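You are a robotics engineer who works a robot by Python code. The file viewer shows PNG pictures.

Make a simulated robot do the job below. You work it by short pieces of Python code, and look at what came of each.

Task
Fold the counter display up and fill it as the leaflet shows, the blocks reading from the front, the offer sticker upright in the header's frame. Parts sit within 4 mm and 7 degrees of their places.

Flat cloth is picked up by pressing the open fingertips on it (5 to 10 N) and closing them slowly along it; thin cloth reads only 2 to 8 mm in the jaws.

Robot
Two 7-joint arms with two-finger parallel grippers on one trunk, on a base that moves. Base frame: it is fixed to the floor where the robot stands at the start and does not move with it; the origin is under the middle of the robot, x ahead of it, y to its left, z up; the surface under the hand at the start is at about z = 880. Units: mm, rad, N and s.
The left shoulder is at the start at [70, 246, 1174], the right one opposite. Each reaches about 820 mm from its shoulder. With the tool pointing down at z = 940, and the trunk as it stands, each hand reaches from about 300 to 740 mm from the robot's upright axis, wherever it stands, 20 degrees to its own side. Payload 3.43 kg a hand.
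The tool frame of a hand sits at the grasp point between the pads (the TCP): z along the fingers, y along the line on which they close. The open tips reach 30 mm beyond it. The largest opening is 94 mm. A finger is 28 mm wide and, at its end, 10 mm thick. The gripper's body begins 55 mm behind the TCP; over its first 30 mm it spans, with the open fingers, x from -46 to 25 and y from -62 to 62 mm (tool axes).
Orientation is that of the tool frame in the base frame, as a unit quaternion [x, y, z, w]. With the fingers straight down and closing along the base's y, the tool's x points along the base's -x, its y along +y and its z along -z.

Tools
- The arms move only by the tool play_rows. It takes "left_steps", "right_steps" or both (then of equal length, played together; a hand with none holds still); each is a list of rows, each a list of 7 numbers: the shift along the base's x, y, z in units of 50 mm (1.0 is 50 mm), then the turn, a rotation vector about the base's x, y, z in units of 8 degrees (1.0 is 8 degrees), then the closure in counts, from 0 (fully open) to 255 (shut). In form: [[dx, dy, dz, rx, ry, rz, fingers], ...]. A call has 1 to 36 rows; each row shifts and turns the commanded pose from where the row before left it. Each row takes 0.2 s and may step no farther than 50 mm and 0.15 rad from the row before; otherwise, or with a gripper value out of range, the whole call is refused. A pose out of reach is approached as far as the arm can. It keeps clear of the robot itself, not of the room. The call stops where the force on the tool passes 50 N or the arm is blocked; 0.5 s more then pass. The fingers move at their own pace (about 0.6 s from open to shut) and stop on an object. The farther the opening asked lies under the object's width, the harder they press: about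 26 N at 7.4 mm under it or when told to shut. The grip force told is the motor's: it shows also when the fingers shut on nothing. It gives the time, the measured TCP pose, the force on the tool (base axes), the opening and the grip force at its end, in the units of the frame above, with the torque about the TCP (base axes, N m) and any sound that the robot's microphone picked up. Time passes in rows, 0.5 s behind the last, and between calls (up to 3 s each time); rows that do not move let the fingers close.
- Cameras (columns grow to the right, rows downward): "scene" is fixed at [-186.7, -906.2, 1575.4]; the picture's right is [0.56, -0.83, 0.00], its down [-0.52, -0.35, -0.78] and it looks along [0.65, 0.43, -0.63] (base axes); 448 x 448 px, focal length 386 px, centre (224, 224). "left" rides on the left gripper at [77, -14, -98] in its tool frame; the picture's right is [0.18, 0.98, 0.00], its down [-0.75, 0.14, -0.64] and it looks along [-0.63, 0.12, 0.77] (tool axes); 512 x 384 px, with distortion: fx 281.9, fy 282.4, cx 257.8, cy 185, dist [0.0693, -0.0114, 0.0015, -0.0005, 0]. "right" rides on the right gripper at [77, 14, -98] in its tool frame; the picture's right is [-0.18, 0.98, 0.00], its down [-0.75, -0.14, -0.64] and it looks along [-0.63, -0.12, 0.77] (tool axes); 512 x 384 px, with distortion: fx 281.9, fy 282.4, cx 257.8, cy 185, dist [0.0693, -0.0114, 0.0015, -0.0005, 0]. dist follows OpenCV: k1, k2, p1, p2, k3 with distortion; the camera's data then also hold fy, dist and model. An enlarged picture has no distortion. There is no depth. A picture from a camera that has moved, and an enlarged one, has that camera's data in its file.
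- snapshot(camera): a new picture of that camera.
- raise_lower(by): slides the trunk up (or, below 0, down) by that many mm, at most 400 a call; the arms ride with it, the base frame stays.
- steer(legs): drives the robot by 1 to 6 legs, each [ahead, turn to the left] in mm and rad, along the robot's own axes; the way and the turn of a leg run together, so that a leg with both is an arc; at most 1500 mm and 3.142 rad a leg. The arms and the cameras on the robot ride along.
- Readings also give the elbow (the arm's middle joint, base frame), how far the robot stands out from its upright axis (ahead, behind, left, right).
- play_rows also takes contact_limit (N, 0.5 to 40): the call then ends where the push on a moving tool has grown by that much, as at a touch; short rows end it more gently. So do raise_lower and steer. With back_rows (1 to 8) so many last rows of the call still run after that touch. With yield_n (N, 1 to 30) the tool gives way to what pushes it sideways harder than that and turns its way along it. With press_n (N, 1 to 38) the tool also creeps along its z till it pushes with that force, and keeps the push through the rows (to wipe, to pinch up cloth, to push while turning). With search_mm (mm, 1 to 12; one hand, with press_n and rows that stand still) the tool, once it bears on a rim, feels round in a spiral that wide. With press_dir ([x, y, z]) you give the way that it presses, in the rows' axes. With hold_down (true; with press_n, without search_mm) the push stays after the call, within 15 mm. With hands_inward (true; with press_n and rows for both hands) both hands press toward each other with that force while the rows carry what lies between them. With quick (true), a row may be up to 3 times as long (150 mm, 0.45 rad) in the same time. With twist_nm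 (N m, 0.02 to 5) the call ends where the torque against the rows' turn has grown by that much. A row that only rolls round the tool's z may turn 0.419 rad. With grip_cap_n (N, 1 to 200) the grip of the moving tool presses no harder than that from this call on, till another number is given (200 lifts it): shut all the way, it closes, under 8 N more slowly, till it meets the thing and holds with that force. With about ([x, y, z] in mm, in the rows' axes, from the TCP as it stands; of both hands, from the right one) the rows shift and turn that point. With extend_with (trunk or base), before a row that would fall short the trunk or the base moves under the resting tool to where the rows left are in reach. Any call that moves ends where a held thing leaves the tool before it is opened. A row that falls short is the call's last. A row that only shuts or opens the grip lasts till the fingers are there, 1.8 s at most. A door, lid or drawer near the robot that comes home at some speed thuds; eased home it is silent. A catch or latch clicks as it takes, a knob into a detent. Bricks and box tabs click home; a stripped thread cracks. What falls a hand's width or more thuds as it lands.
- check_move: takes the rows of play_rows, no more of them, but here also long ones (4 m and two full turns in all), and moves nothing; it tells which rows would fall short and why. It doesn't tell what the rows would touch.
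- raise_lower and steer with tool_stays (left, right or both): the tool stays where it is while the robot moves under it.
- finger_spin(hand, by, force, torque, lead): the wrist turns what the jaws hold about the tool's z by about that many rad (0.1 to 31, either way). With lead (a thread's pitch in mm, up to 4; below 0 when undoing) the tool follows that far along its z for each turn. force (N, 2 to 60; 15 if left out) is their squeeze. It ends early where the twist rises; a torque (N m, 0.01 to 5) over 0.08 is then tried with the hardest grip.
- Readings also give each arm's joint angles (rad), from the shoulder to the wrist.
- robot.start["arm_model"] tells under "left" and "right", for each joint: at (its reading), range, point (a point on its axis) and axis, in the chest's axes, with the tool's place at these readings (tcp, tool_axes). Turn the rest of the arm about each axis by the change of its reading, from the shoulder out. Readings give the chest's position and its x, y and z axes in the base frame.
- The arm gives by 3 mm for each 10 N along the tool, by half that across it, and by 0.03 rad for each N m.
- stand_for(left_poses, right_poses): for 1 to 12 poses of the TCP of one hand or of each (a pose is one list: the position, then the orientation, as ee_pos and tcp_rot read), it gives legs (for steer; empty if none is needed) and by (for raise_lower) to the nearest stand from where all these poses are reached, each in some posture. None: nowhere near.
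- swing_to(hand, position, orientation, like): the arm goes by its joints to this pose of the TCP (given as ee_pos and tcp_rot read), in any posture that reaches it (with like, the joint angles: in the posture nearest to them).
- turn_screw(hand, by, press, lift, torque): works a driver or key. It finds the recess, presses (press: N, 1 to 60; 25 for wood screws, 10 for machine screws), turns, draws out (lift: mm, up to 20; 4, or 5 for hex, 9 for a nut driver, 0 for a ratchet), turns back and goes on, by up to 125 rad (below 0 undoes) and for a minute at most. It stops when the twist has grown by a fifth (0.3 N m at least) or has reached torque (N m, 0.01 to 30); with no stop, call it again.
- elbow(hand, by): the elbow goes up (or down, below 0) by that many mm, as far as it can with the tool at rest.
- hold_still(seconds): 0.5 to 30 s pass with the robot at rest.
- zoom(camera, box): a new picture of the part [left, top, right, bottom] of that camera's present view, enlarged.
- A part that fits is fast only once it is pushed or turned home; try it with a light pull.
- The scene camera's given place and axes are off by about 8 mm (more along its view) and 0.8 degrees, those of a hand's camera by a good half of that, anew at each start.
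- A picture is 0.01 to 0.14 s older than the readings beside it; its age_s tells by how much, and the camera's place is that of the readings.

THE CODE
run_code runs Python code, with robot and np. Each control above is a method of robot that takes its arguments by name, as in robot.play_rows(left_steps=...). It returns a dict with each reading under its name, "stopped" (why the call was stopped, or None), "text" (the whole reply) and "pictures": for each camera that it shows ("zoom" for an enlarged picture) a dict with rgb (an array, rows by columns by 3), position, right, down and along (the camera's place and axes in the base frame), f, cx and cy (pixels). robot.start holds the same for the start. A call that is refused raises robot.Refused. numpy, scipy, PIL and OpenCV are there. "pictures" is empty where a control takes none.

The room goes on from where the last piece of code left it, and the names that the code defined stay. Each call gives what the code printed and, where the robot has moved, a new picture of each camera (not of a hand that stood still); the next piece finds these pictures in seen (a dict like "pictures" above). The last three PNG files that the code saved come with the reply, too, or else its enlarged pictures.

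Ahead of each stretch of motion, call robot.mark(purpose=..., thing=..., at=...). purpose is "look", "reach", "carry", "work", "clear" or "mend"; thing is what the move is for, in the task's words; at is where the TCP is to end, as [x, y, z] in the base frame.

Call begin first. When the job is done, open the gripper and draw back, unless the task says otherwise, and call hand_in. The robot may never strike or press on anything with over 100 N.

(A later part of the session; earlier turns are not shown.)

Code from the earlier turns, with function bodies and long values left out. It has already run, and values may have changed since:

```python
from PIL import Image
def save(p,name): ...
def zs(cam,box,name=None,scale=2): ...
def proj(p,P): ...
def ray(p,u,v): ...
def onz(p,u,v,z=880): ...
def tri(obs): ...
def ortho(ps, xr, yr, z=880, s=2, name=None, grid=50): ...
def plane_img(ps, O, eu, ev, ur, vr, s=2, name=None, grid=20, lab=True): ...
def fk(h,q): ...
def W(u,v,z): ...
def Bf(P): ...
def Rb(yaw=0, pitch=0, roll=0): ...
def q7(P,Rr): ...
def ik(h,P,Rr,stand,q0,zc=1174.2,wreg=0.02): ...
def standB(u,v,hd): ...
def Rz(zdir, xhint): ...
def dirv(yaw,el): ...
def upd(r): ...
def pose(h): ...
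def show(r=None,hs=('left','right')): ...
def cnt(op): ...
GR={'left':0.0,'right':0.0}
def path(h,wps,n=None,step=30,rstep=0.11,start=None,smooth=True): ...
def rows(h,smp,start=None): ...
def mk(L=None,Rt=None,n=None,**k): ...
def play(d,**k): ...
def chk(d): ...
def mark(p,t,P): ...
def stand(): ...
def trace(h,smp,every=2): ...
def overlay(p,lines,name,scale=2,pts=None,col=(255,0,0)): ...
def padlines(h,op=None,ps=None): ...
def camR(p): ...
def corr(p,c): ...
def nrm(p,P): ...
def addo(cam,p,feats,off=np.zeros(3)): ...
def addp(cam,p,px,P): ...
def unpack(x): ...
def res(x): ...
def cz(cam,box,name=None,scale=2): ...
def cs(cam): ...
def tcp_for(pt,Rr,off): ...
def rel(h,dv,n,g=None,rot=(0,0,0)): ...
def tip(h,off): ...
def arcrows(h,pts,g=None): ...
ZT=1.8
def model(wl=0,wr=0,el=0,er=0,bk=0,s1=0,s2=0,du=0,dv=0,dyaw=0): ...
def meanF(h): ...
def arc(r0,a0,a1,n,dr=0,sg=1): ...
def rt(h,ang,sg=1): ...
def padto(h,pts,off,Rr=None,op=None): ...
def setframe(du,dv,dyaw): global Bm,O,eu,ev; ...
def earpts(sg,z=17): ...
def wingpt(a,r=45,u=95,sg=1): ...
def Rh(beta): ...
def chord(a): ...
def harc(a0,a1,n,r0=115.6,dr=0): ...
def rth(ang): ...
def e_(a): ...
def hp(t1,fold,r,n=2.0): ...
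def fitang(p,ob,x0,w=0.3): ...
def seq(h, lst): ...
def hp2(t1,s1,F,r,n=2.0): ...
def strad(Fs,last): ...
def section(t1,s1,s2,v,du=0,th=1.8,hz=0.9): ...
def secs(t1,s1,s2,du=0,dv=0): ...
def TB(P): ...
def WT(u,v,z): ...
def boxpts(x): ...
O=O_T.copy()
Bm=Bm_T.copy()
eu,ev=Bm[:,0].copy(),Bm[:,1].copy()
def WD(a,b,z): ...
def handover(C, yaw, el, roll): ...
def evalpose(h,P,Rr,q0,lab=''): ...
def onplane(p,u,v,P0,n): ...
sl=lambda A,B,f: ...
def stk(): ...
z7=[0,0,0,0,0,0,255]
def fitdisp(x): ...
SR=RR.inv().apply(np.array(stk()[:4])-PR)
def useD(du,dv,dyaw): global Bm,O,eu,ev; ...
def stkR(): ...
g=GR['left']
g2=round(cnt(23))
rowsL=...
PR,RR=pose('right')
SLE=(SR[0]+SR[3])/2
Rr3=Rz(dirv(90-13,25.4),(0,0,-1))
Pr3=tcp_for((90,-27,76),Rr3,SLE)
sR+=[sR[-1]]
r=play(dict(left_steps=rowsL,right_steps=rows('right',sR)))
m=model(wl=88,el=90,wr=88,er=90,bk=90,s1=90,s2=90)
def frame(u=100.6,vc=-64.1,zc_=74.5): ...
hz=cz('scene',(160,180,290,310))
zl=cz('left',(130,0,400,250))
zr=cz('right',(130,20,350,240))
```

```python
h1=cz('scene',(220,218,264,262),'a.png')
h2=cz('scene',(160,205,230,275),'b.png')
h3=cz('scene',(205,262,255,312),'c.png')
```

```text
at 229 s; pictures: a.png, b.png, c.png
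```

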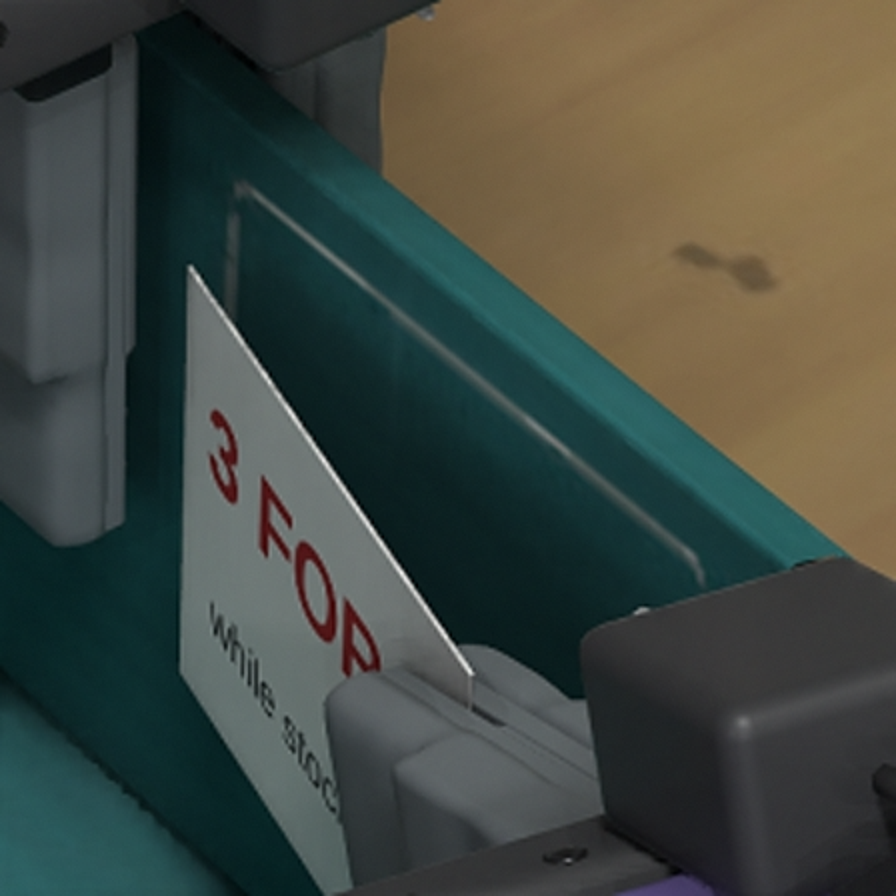

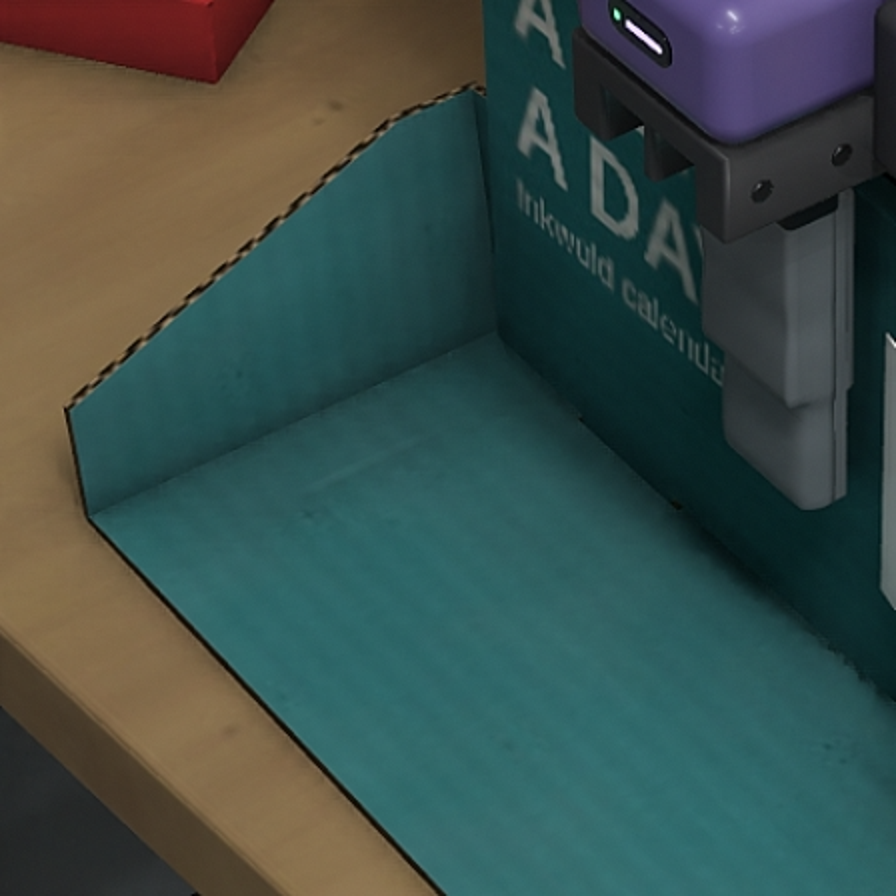

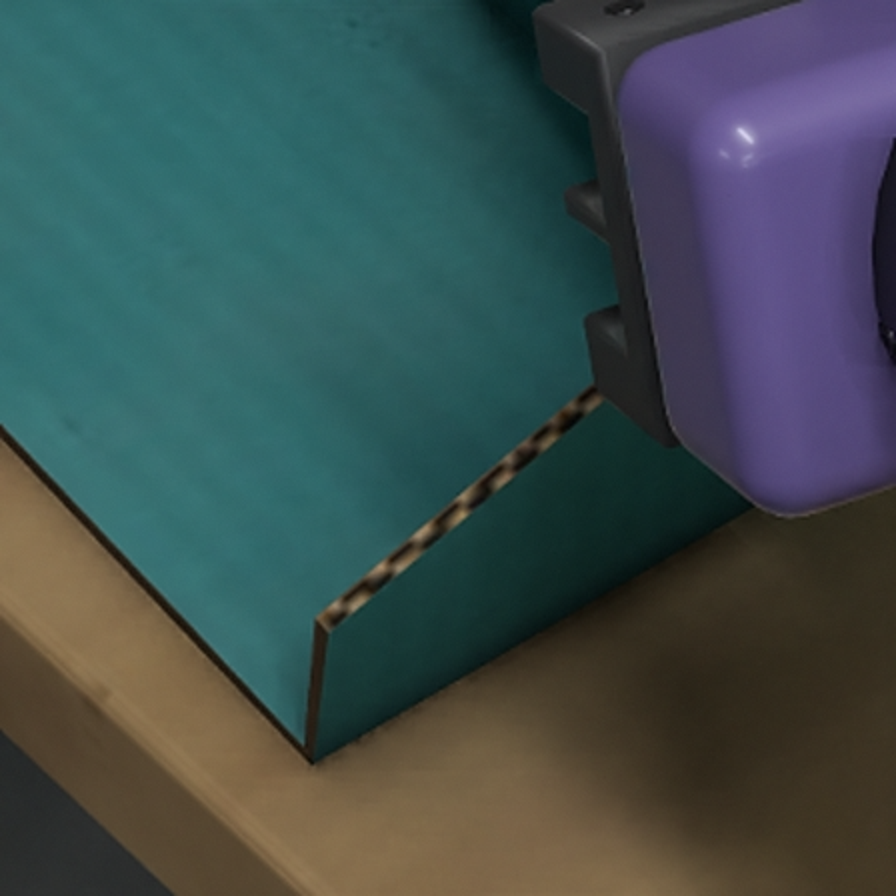

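```python
zf=O[2]+ZT
print('floor FL',np.round(Bf(onz(h2,93/2,515/2,zf)),1),'FR',np.round(Bf(onz(h3,305/2,748/2,zf)),1),'header BL',np.round(Bf(onz(h2,498/2,332/2,zf)),1),'slot',np.round(Bf(onz(h2,582/2,419/2,zf)),1),np.round(Bf(onz(h2,680/2,508/2,zf)),1))
for uu in (99.5,100.5,101.5):
    print(uu,[np.round(Bf(onplane(h1,x/2,y/2,W(uu,0,0),eu)),1) for x,y in((236,180),(703,562),(793,566))])
PR,RR=pose('right')
print('stk',[np.round(Bf(onplane(h1,x/2,y/2,PR,RR.apply([0,1,0]))),1) for x,y in((190,265),(473,674),(180,670))])
print(np.round(Bf(np.array(stkR()[:4])),1))
# triangulate header's top right front corner, scene + right camera
print(np.round(Bf(onplane(zr,325/2,340/2,W(0,-106.1,0),ev)),1),np.round(Bf(onplane(zr,368/2,555/2,W(0,-106.1,0),ev)),1))
print('wall L top',np.round(Bf(onplane(h2,70/2,410/2,W(-1,0,0),eu)),1),'wall R top',np.round(Bf(onplane(h3,316/2,620/2,W(-1,0,0),eu)),1))
```

```text
floor FL [ -0.5 122.    1.8] FR [  -0.6 -124.7    1.8] header BL [100.4 121.6   1.8] slot [98.8 86.8  1.8] [99.1 51.2  1.8]
99.5 [array([ 99.5, -26.9, 114.2]), array([  99.5, -110.8,  115.3]), array([  99.5, -125.1,  125. ])]
100.5 [array([100.5, -25.6, 112.9]), array([ 100.5, -109.8,  114. ]), array([ 100.5, -124. ,  123.7])]
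101.5 [array([101.5, -24.3, 111.6]), array([ 101.5, -108.7,  112.7]), array([ 101.5, -123. ,  122.4])]
stk [array([ 91.7, -28.5, 106.3]), array([  74.1, -102.9,  106.7]), array([ 91.6, -27.7,  41.9])]
[[ 91.7 -25.5 107.7]
 [ 73.8 -99.4 107.2]
 [ 74.  -99.2  43.6]
 [ 91.9 -25.3  43.8]]
[ 100.8 -106.1   59.3] [ 101.9 -106.1   89.8]
wall L top [ -1.  125.9  28.1] wall R top [  -1.  -127.6   29.2]
at 229 s; pictures: none, as the robot has not moved
```

```python
mark('carry','offer sticker',pose('right')[0]+Bm@np.array([7.5,-0.7,1.0]))
r=play(dict(right_steps=rel('right',(7.5,-0.7,1.0),3)+[z7]*2),contact_limit=2.5); print(np.round(Bf(np.array(stkR()[:4])),1))
h1=cz('scene',(220,218,264,262),'a.png')
zr=cz('right',(170,50,310,190),'c.png')
zl=cz('left',(190,100,330,250),'b.png')
```

```text
t 230.3 stopped: None | ['left_mean force: [0.1, 0.15, -0.39]', 'right_mean force: [-0.05, 0.04, -0.06]']
right uvz [  78.9 -120.3   93. ] z [ 0.201  0.881 -0.428] x [-0.1  -0.42 -0.9 ] F [ 0.1 -0.2  0. ] T [ 0.01 -0.03  0.01] op 0.0 g 22.7 q [ 1.06  0.76  1.87  1.73 -0.62 -1.1  -0.92]
[[  99.7  -28.1  106.5]
 [  82.1 -102.1  106. ]
 [  82.2 -101.9   42.4]
 [  99.7  -27.9   42.6]]
at 230 s; pictures: scene, right, a.png, c.png, b.png
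```

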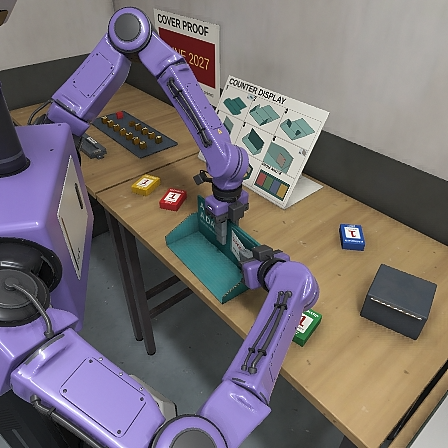

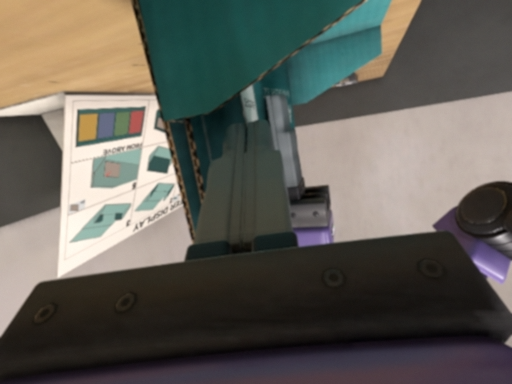

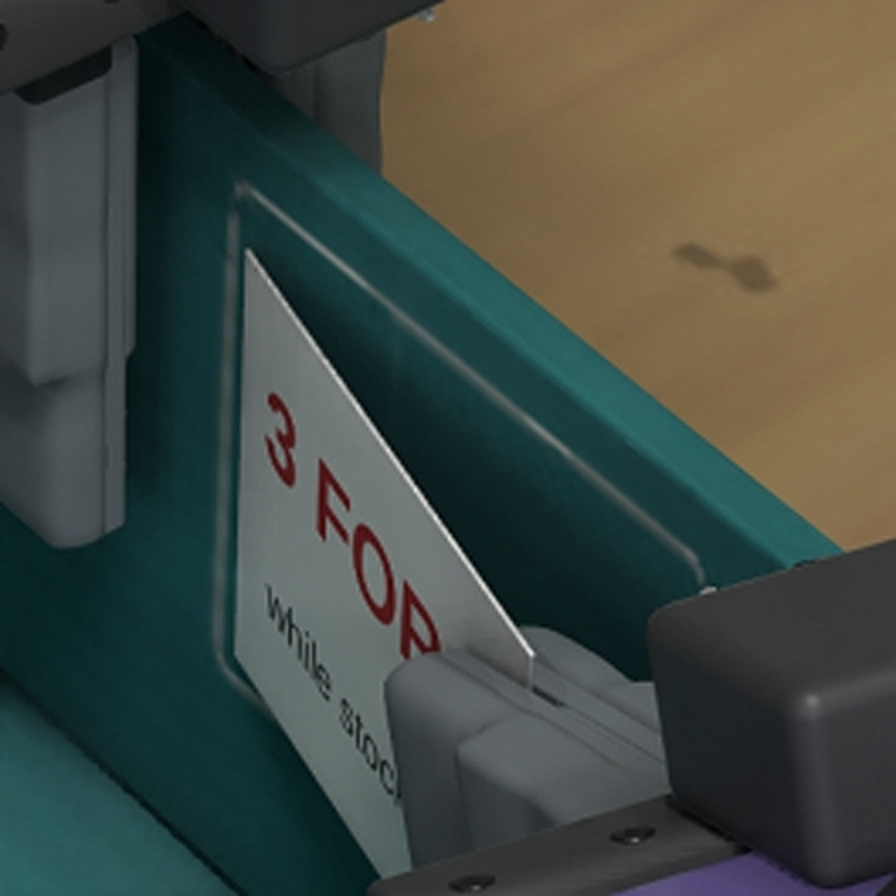

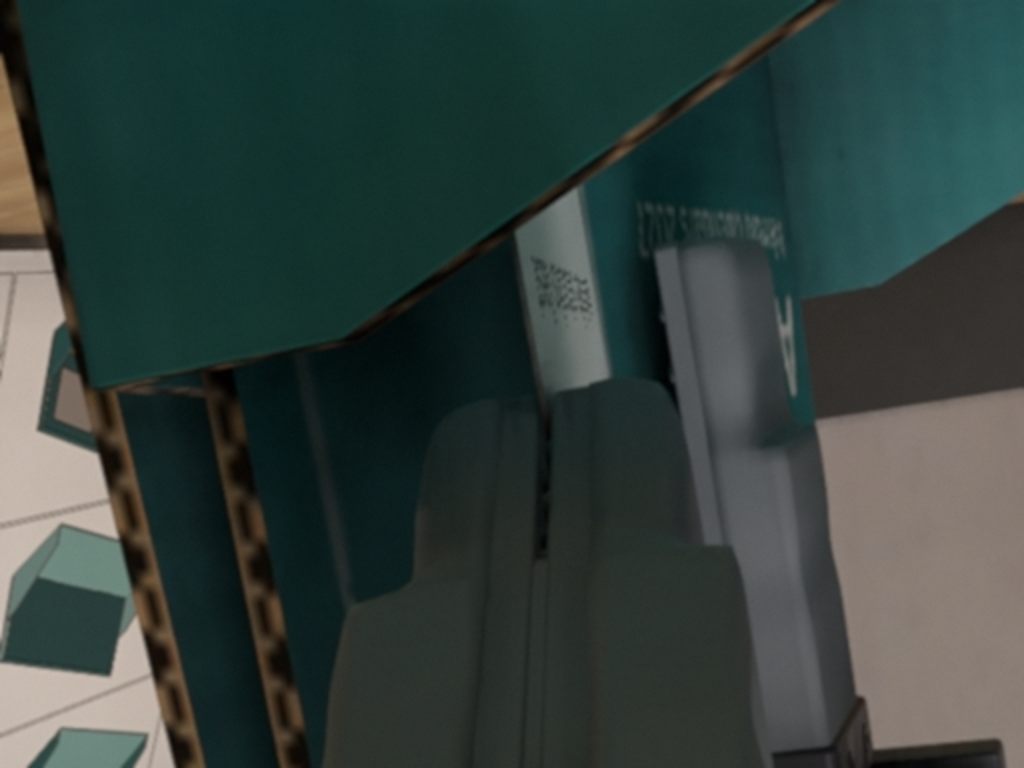

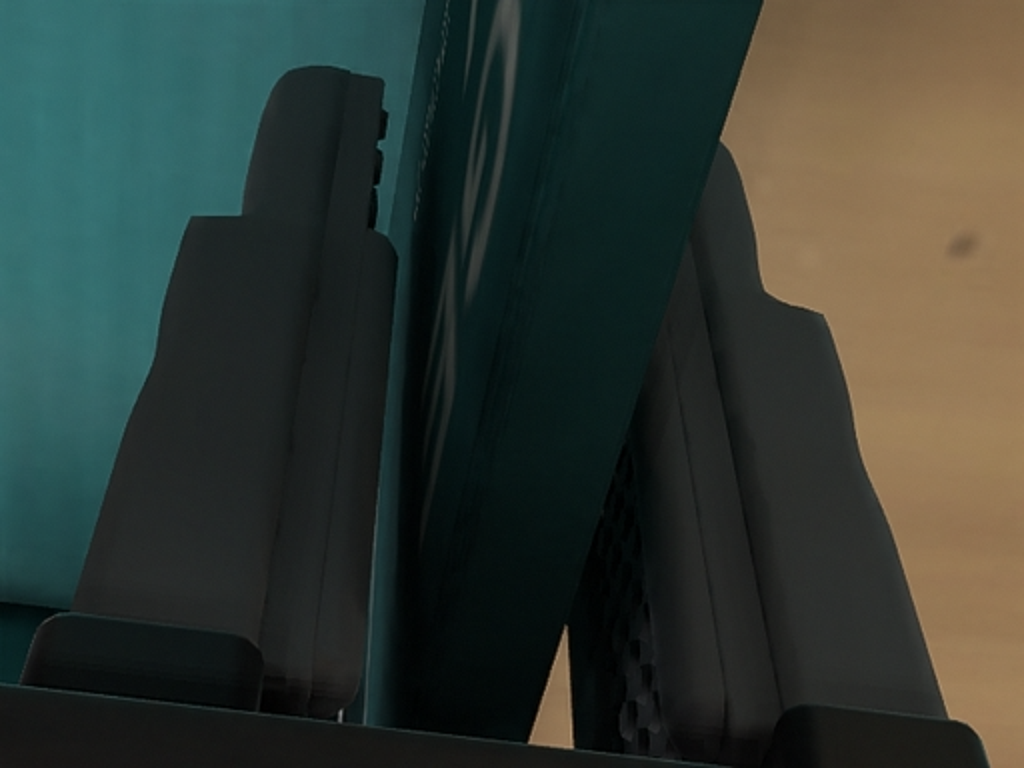

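```python
print('frame',[np.round(Bf(onplane(h1,x/2,y/2,W(uu,0,0),eu)),1) for x,y,uu in((236,180,101),(217,666,100.6),(703,562,101))])
for uu in (99.3,100): print('stk',[np.round(Bf(onplane(h1,x/2,y/2,W(uu,0,0),eu)),1) for x,y in((248,250),(235,655))])
PR,RR=pose('right'); print(np.round(Bf(onplane(h1,533/2,655/2,PR,RR.apply([0,1,0]))),1))
overlay(h1,padlines('left')+[stkR()],'a.png')
```

```text
frame [array([101. , -25. , 112.2]), array([100.6, -23.5,  34.6]), array([ 101. , -109.2,  113.4])]
stk [array([ 99.3, -29.6, 105.6]), array([ 99.3, -28.7,  40.9])]
stk [array([100. , -28.7, 104.6]), array([100. , -27.8,  39.9])]
[  83.2 -102.2  104. ]
at 230 s; pictures: a.png
```

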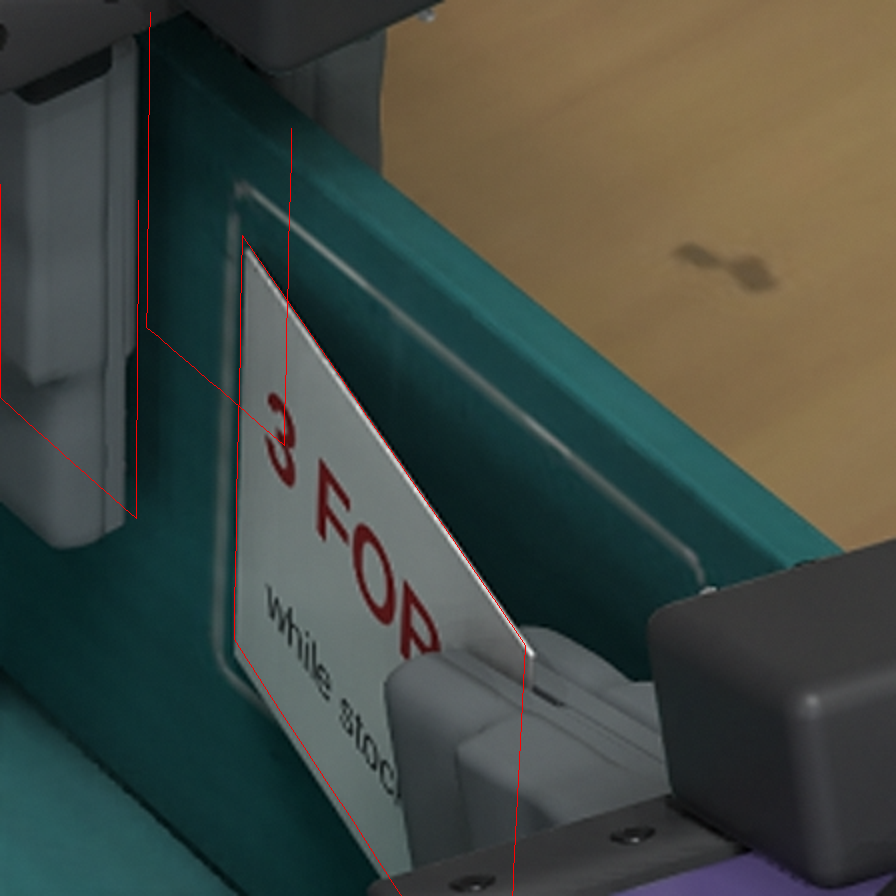

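```python
mark('reach','offer sticker',W(104.4,-21,87))
gL=GR['left']
r=play(dict(left_steps=rel('left',(-2.7,-4,1),1)+rel('left',(0,-17.8,2),3)+[[0,0,0,0,0,0,gL]]*2,right_steps=rel('right',(0.2,0.3,3.2),4,rot=(-0.8,0,0))+[z7]*2)); print(np.round(Bf(np.array(stkR()[:4])),1))
h1=cz('scene',(220,218,264,262)); overlay(h1,padlines('left'),'a.png')
zr=cz('right',(170,50,310,190),'c.png')
zl=cz('left',(190,100,330,250),'b.png')
```

```text
t 231.6 stopped: None | ['left_mean force: [0.08, -0.09, 0.05]', 'right_mean force: [0.13, -0.03, 0.27]']
left uvz [103.5 -20.2  86.7] z [ 0.001  0.002 -1.   ] x [-0.  1.  0.] F [ 0.2  0.3 -0.3] T [-0.    0.01  0.  ] op 22.8 g 0.0 q [ 2.39  0.24  0.63  1.93 -0.56 -0.98  0.12]
right uvz [  79.3 -120.4   96.1] z [ 0.2    0.876 -0.439] x [-0.1  -0.43 -0.9 ] F [ 0.5 -0.8  0.3] T [-0.02  0.02  0.01] op 0.0 g 23.6 q [ 1.07  0.76  1.86  1.73 -0.63 -1.1  -0.91]
[[  99.8  -28.   108.5]
 [  82.4 -102.   108.9]
 [  82.5 -102.6   45.3]
 [  99.9  -28.6   44.6]]
at 232 s; pictures: scene, left, a.png, c.png, b.png
```

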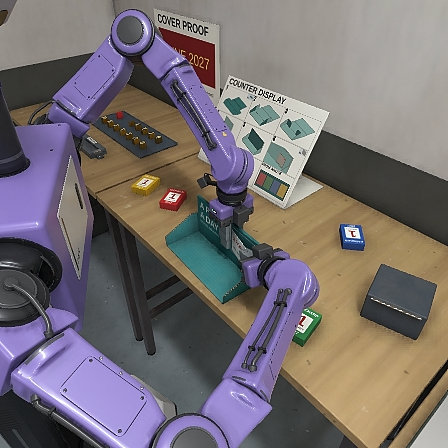

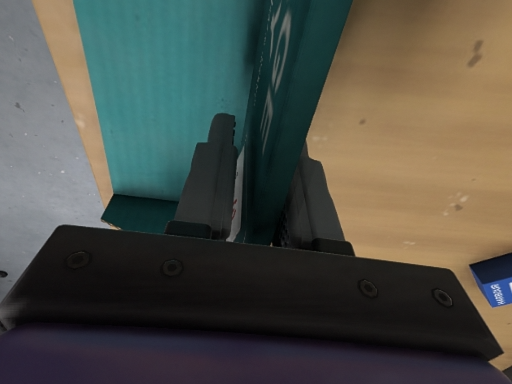

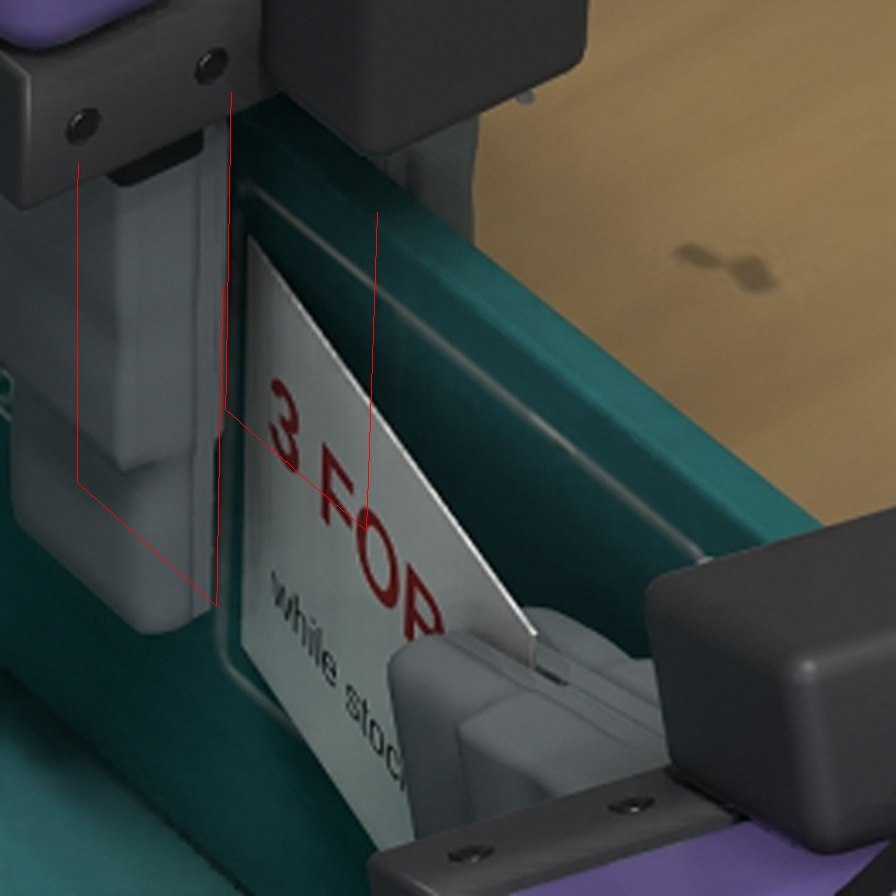

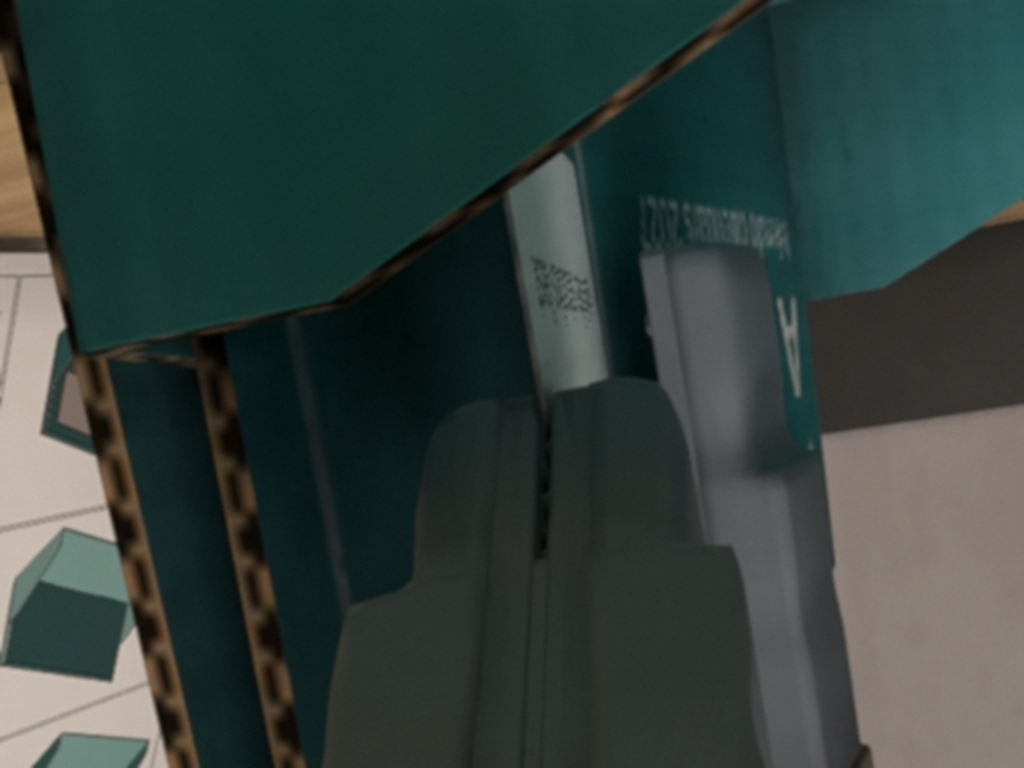

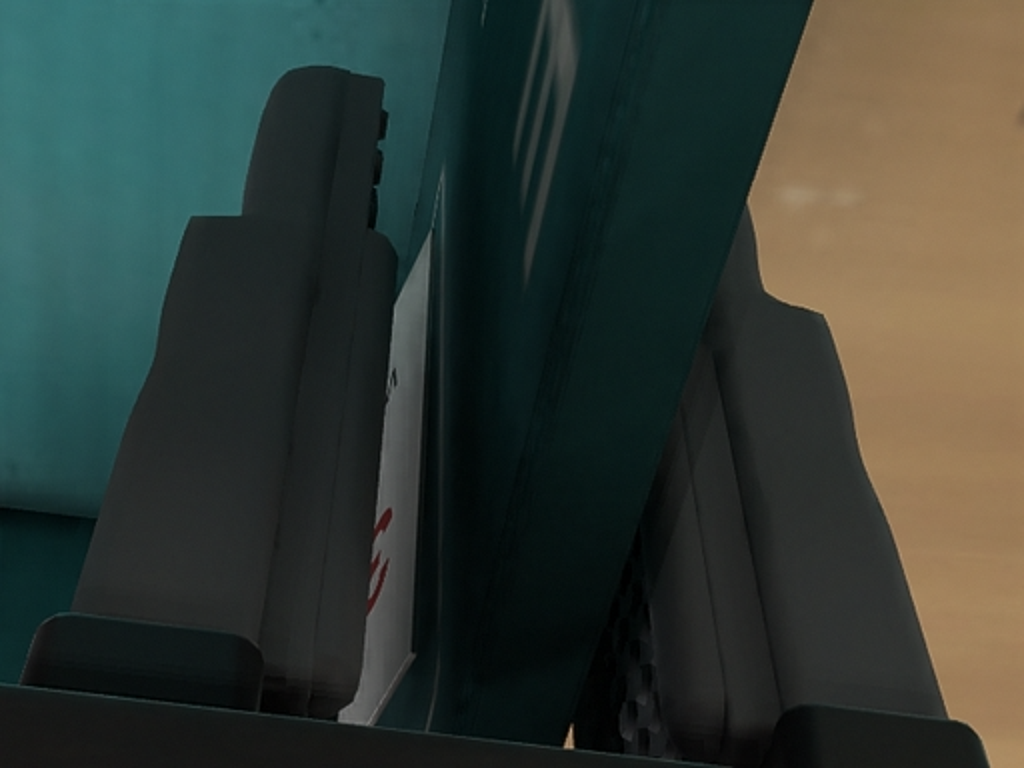

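```python
mark('work','offer sticker',W(104.3,-23,86.7))
r=play(dict(left_steps=rel('left',(0.8,-3,0),2)))
r=play(dict(left_steps=[z7]*6),grip_cap_n=5); print(meanF('left'),meanF('right'),[l for l in r['text'].split('\n') if 'heard' in l]); show(None,['right'])
h1=cz('scene',(220,218,264,262),'a.png')
zr=cz('right',(170,50,310,190),'c.png')
zl=cz('left',(190,100,330,250),'b.png')
```

```text
t 232.3 stopped: None | []
left uvz [104.6 -24.1  85.6] z [-0.002  0.001 -1.   ] x [-0.  1.  0.] F [0.5 0.4 0.2] T [ 0.01 -0.01 -0.03] op 22.8 g 0.0 q [ 2.38  0.24  0.63  1.92 -0.56 -0.98  0.12]
t 238.5 stopped: None | ['left_mean force: [-0.45, 0.15, -0.48]', 'right_mean force: [0.44, -0.24, 0.17]']
left uvz [104.6 -24.4  85.6] z [-0.003 -0.    -1.   ] x [-0.  1. -0.] F [-0.3  0.4 -1. ] T [ 0.01  0.03 -0.07] op 15.0 g 5.7 q [ 2.38  0.24  0.64  1.92 -0.56 -0.98  0.11]
[-0.47 -0.01 -0.48] [ 0.49 -0.08  0.17] []
right uvz [  79.4 -120.2   96. ] z [ 0.203  0.876 -0.437] x [-0.1  -0.43 -0.9 ] F [ 0.9 -0.1  0.4] T [ 0.   -0.07 -0.06] op 0.0 g 23.5 q [ 1.07  0.76  1.87  1.73 -0.63 -1.1  -0.91]
at 239 s; pictures: scene, left, a.png, c.png, b.png
```

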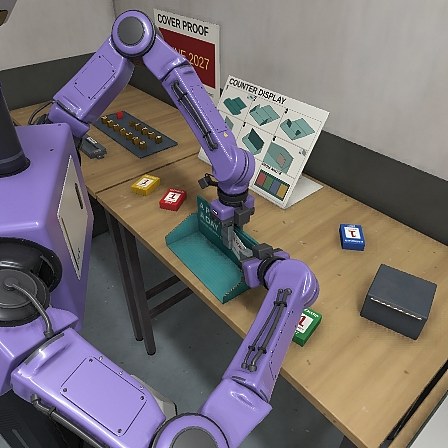

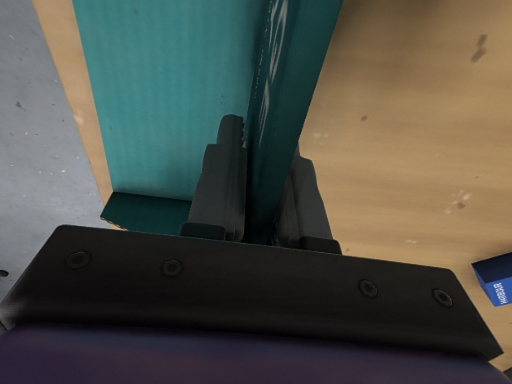

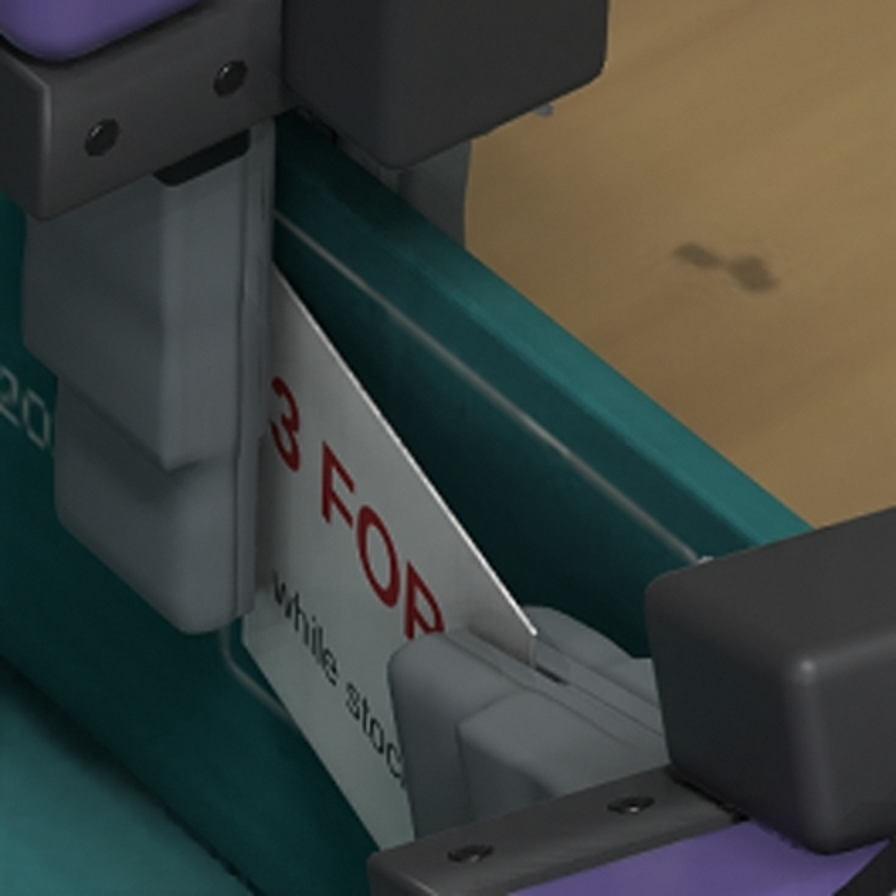

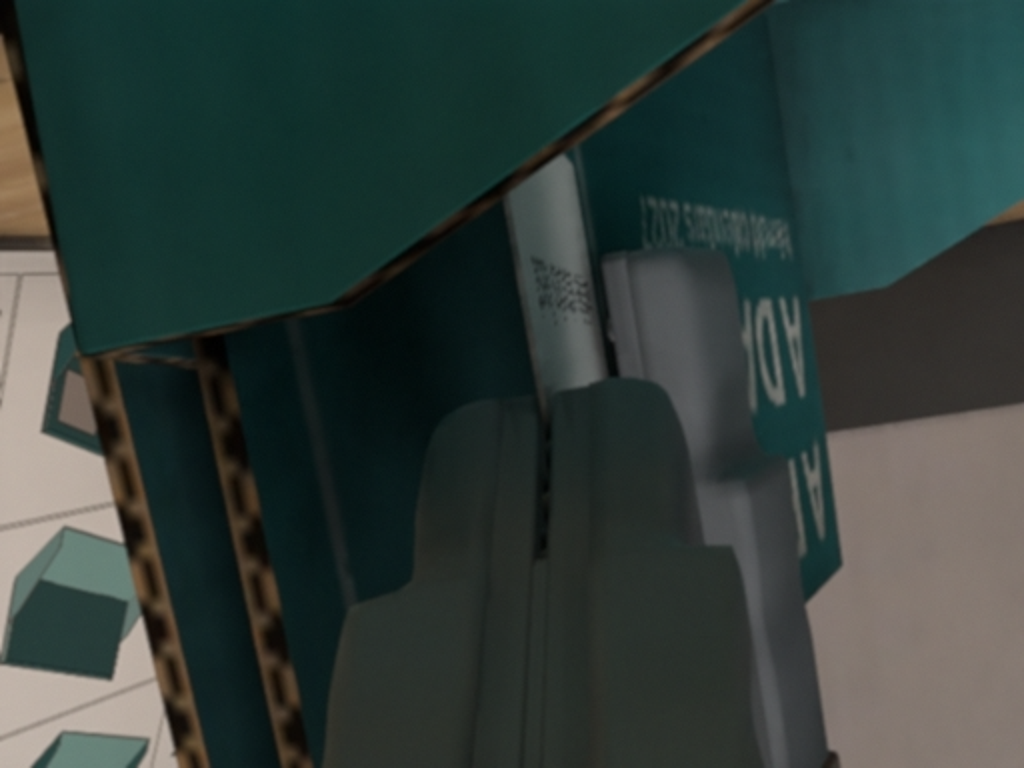

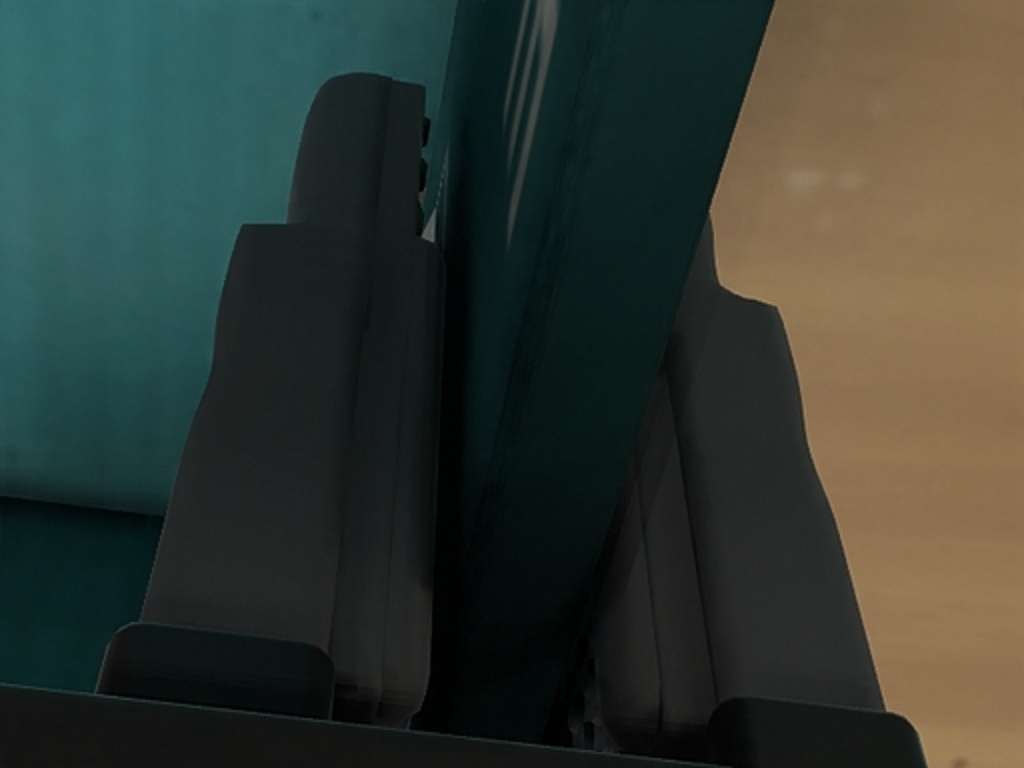

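```python
PR,RR=pose('right')
P1=PR+RR.apply([0,2.0,0]); dw=Bm@np.array([-0.03,-0.9,0.435])
mark('clear','offer sticker',P1+dw*32)
lst=[(P1,RR,6.5),(P1,RR,6.5)]+[(P1+dw*s_,RR,6.5) for s_ in (4,9,14,19,25,32)]
r=play(dict(right_steps=seq('right',lst))); show(None,['left']); print([l for l in r['text'].split('\n') if 'heard' in l])
h1=cz('scene',(215,215,285,285),'a.png')
zr=cz('right',(130,20,330,220),'c.png')
```

```text
t 241.6 stopped: None | []
right uvz [  76.  -147.5  111.8] z [ 0.203  0.876 -0.437] x [-0.1  -0.43 -0.9 ] F [0.7 0.2 0.9] T [ 0.01 -0.04  0.  ] op 6.0 g 0.0 q [ 1.1   0.81  1.88  1.72 -0.55 -1.17 -0.92]
left uvz [104.6 -24.4  85.7] z [ 0.  0. -1.] x [-0.01  1.    0.  ] F [ 0.1 -1.5 -0.1] T [0.04 0.   0.  ] op 13.9 g 2.9 q [ 2.38  0.24  0.63  1.92 -0.56 -0.98  0.12]
[]
at 242 s; pictures: scene, right, a.png, c.png
```

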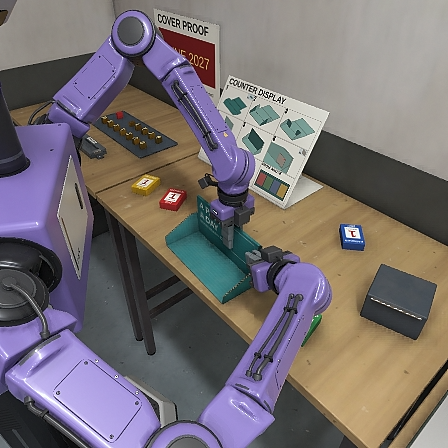

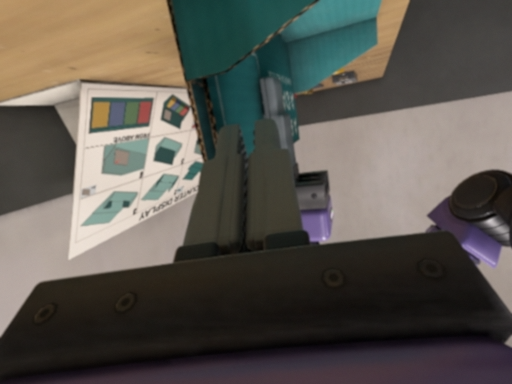

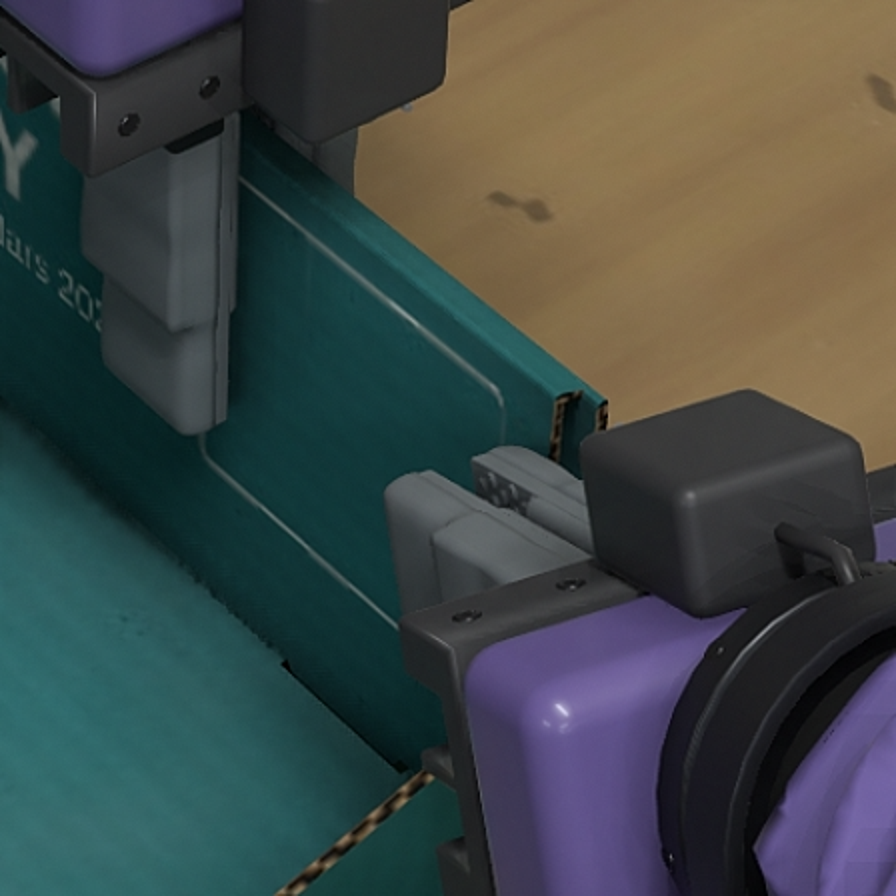

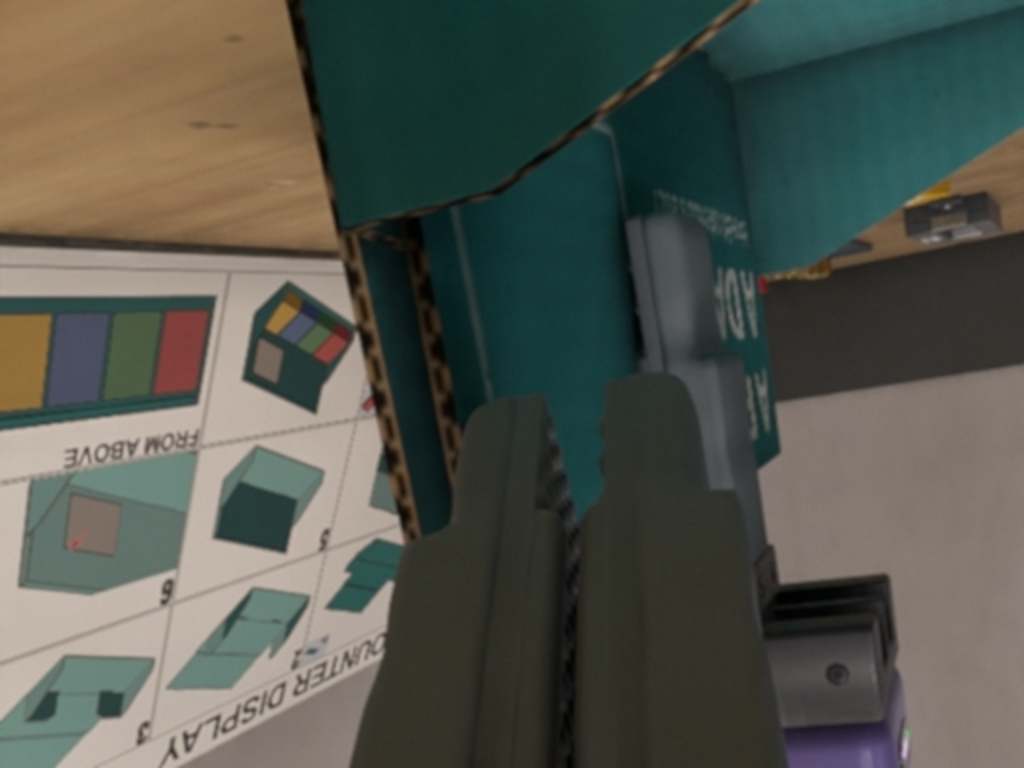

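```python
print(r['text'])
ps=cs('scene'); overlay(ps,[],'a.png')
pl=cs('left'); overlay(pl,[],'b.png')
zr=cz('right',(180,55,240,165),'c.png')
```

```text
time_s: 241.6
left_ee_pos: [411.6, -524.2, 966.3]
left_tcp_rot: [0.815, 0.579, 0.0, 0.0]
left_wrist_force: [-0.4, -1.4, -0.1]
left_wrist_torque: [0.04, -0.01, 0.0]
left_opening: 13.9
left_gripper_force: 2.9
left_joint angles: [2.382, 0.236, 0.634, 1.916, -0.555, -0.984, 0.115]
left_elbow: [441.6, -260.2, 1364.1]
right_ee_pos: [343.5, -630.6, 992.4]
right_tcp_rot: [-0.407, 0.743, 0.255, 0.465]
right_wrist_force: [0.7, 0.0, 0.9]
right_wrist_torque: [0.0, -0.04, 0.0]
right_opening: 6.0
right_gripper_force: 0.0
right_joint angles: [1.1, 0.813, 1.883, 1.723, -0.553, -1.171, -0.92]
right_elbow: [-84.1, -772.9, 1082.8]
right joints allow a turn about the tool's z of: [4.887, -2.443]
trunk travel left (down, up): [-753.0, 87.0]
robot x, y, heading: [30.8, -276.2, -0.78]
stands out: [572.0, 272.0, 365.0, 512.0]
chest position: [29.3, -274.4, 1173.8]
chest axes: [[0.713, -0.7011, -0.0002], [0.7011, 0.713, 0.0001], [0.0001, -0.0002, 1.0]]
stops so far: 1, the hardest at 67 N
at 242 s; pictures: a.png, b.png, c.png
```

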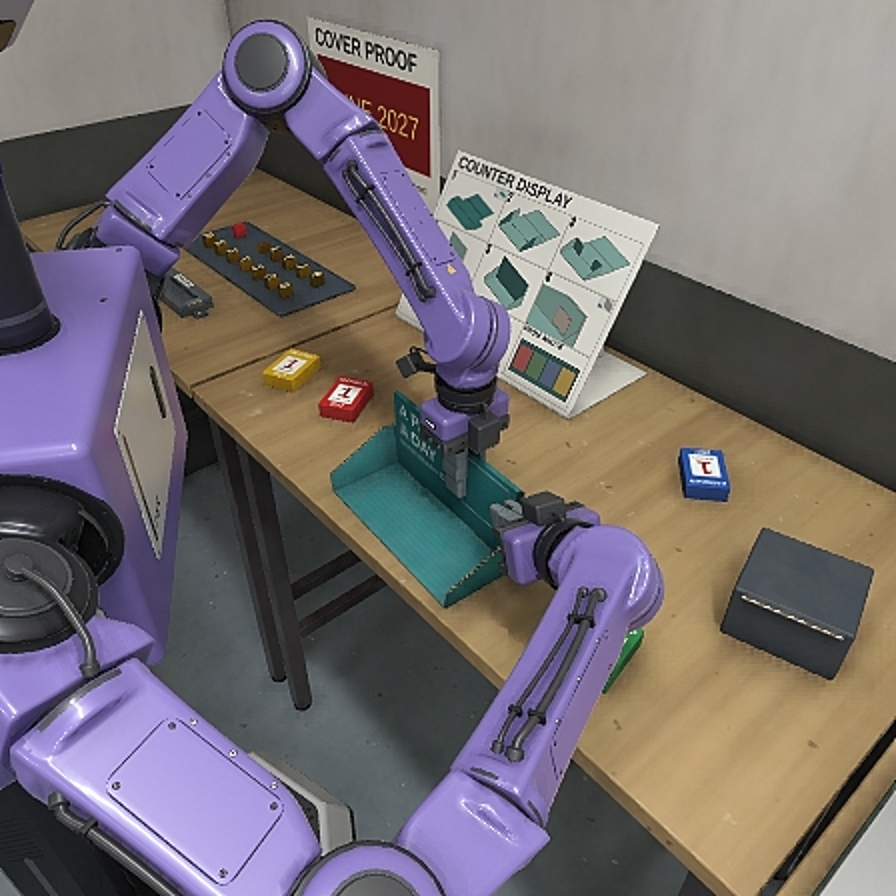

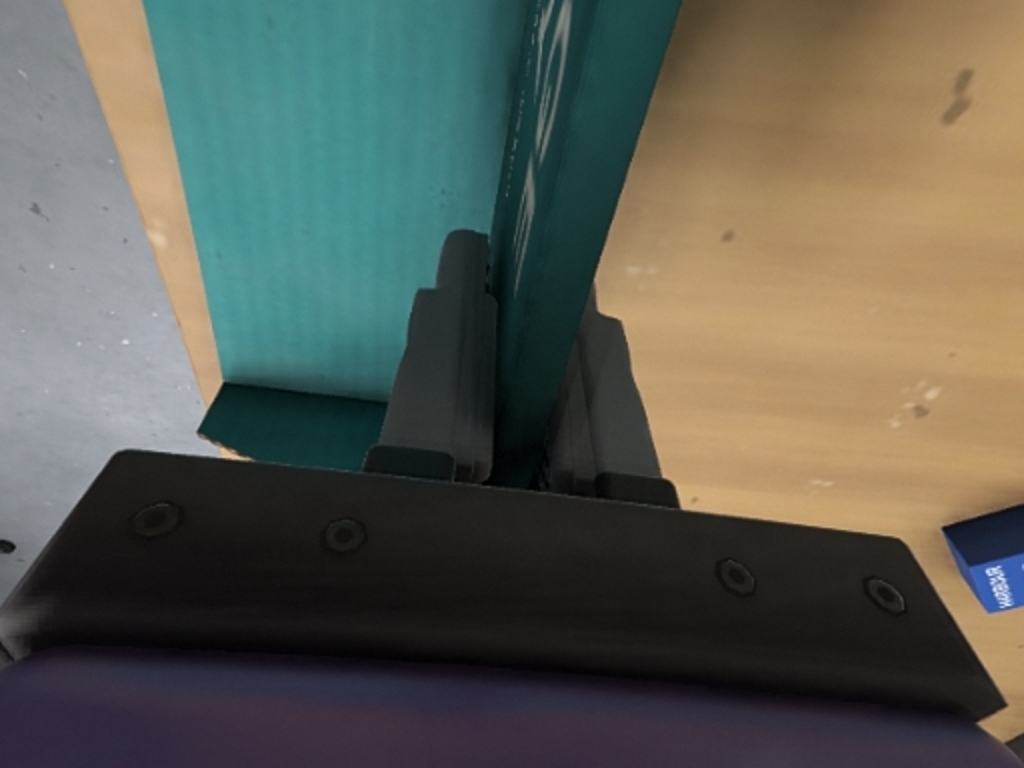

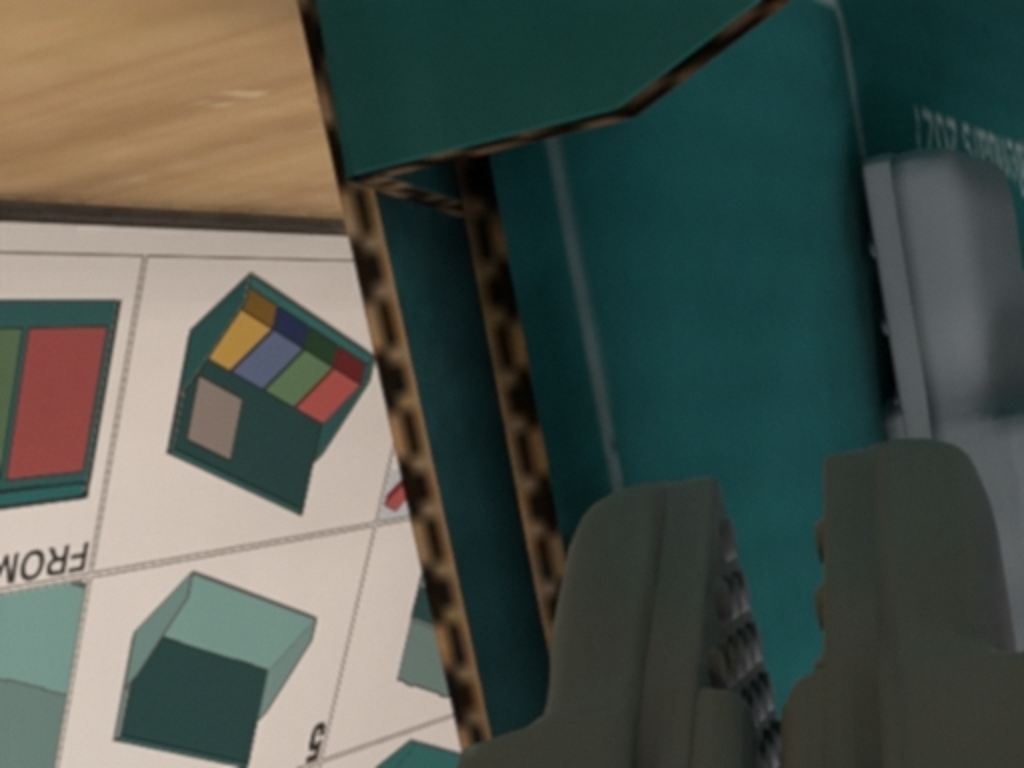

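```python
def bright(p,name,gain=2.5,scale=2,gam=0.8):
    x=np.asarray(p['rgb']).astype(float)/255; x=np.clip(x*gain,0,1)**gam
    im=Image.fromarray((x*255).astype(np.uint8)); im.resize((im.width*scale,im.height*scale),Image.BICUBIC).save(name)
bright(cz('scene',(222,222,262,272)),'a.png')
bright(cz('left',(225,110,305,250)),'b.png',gain=3.5)
bright(cz('right',(200,40,300,150)),'c.png')
```

```text
at 242 s; pictures: a.png, b.png, c.png
```

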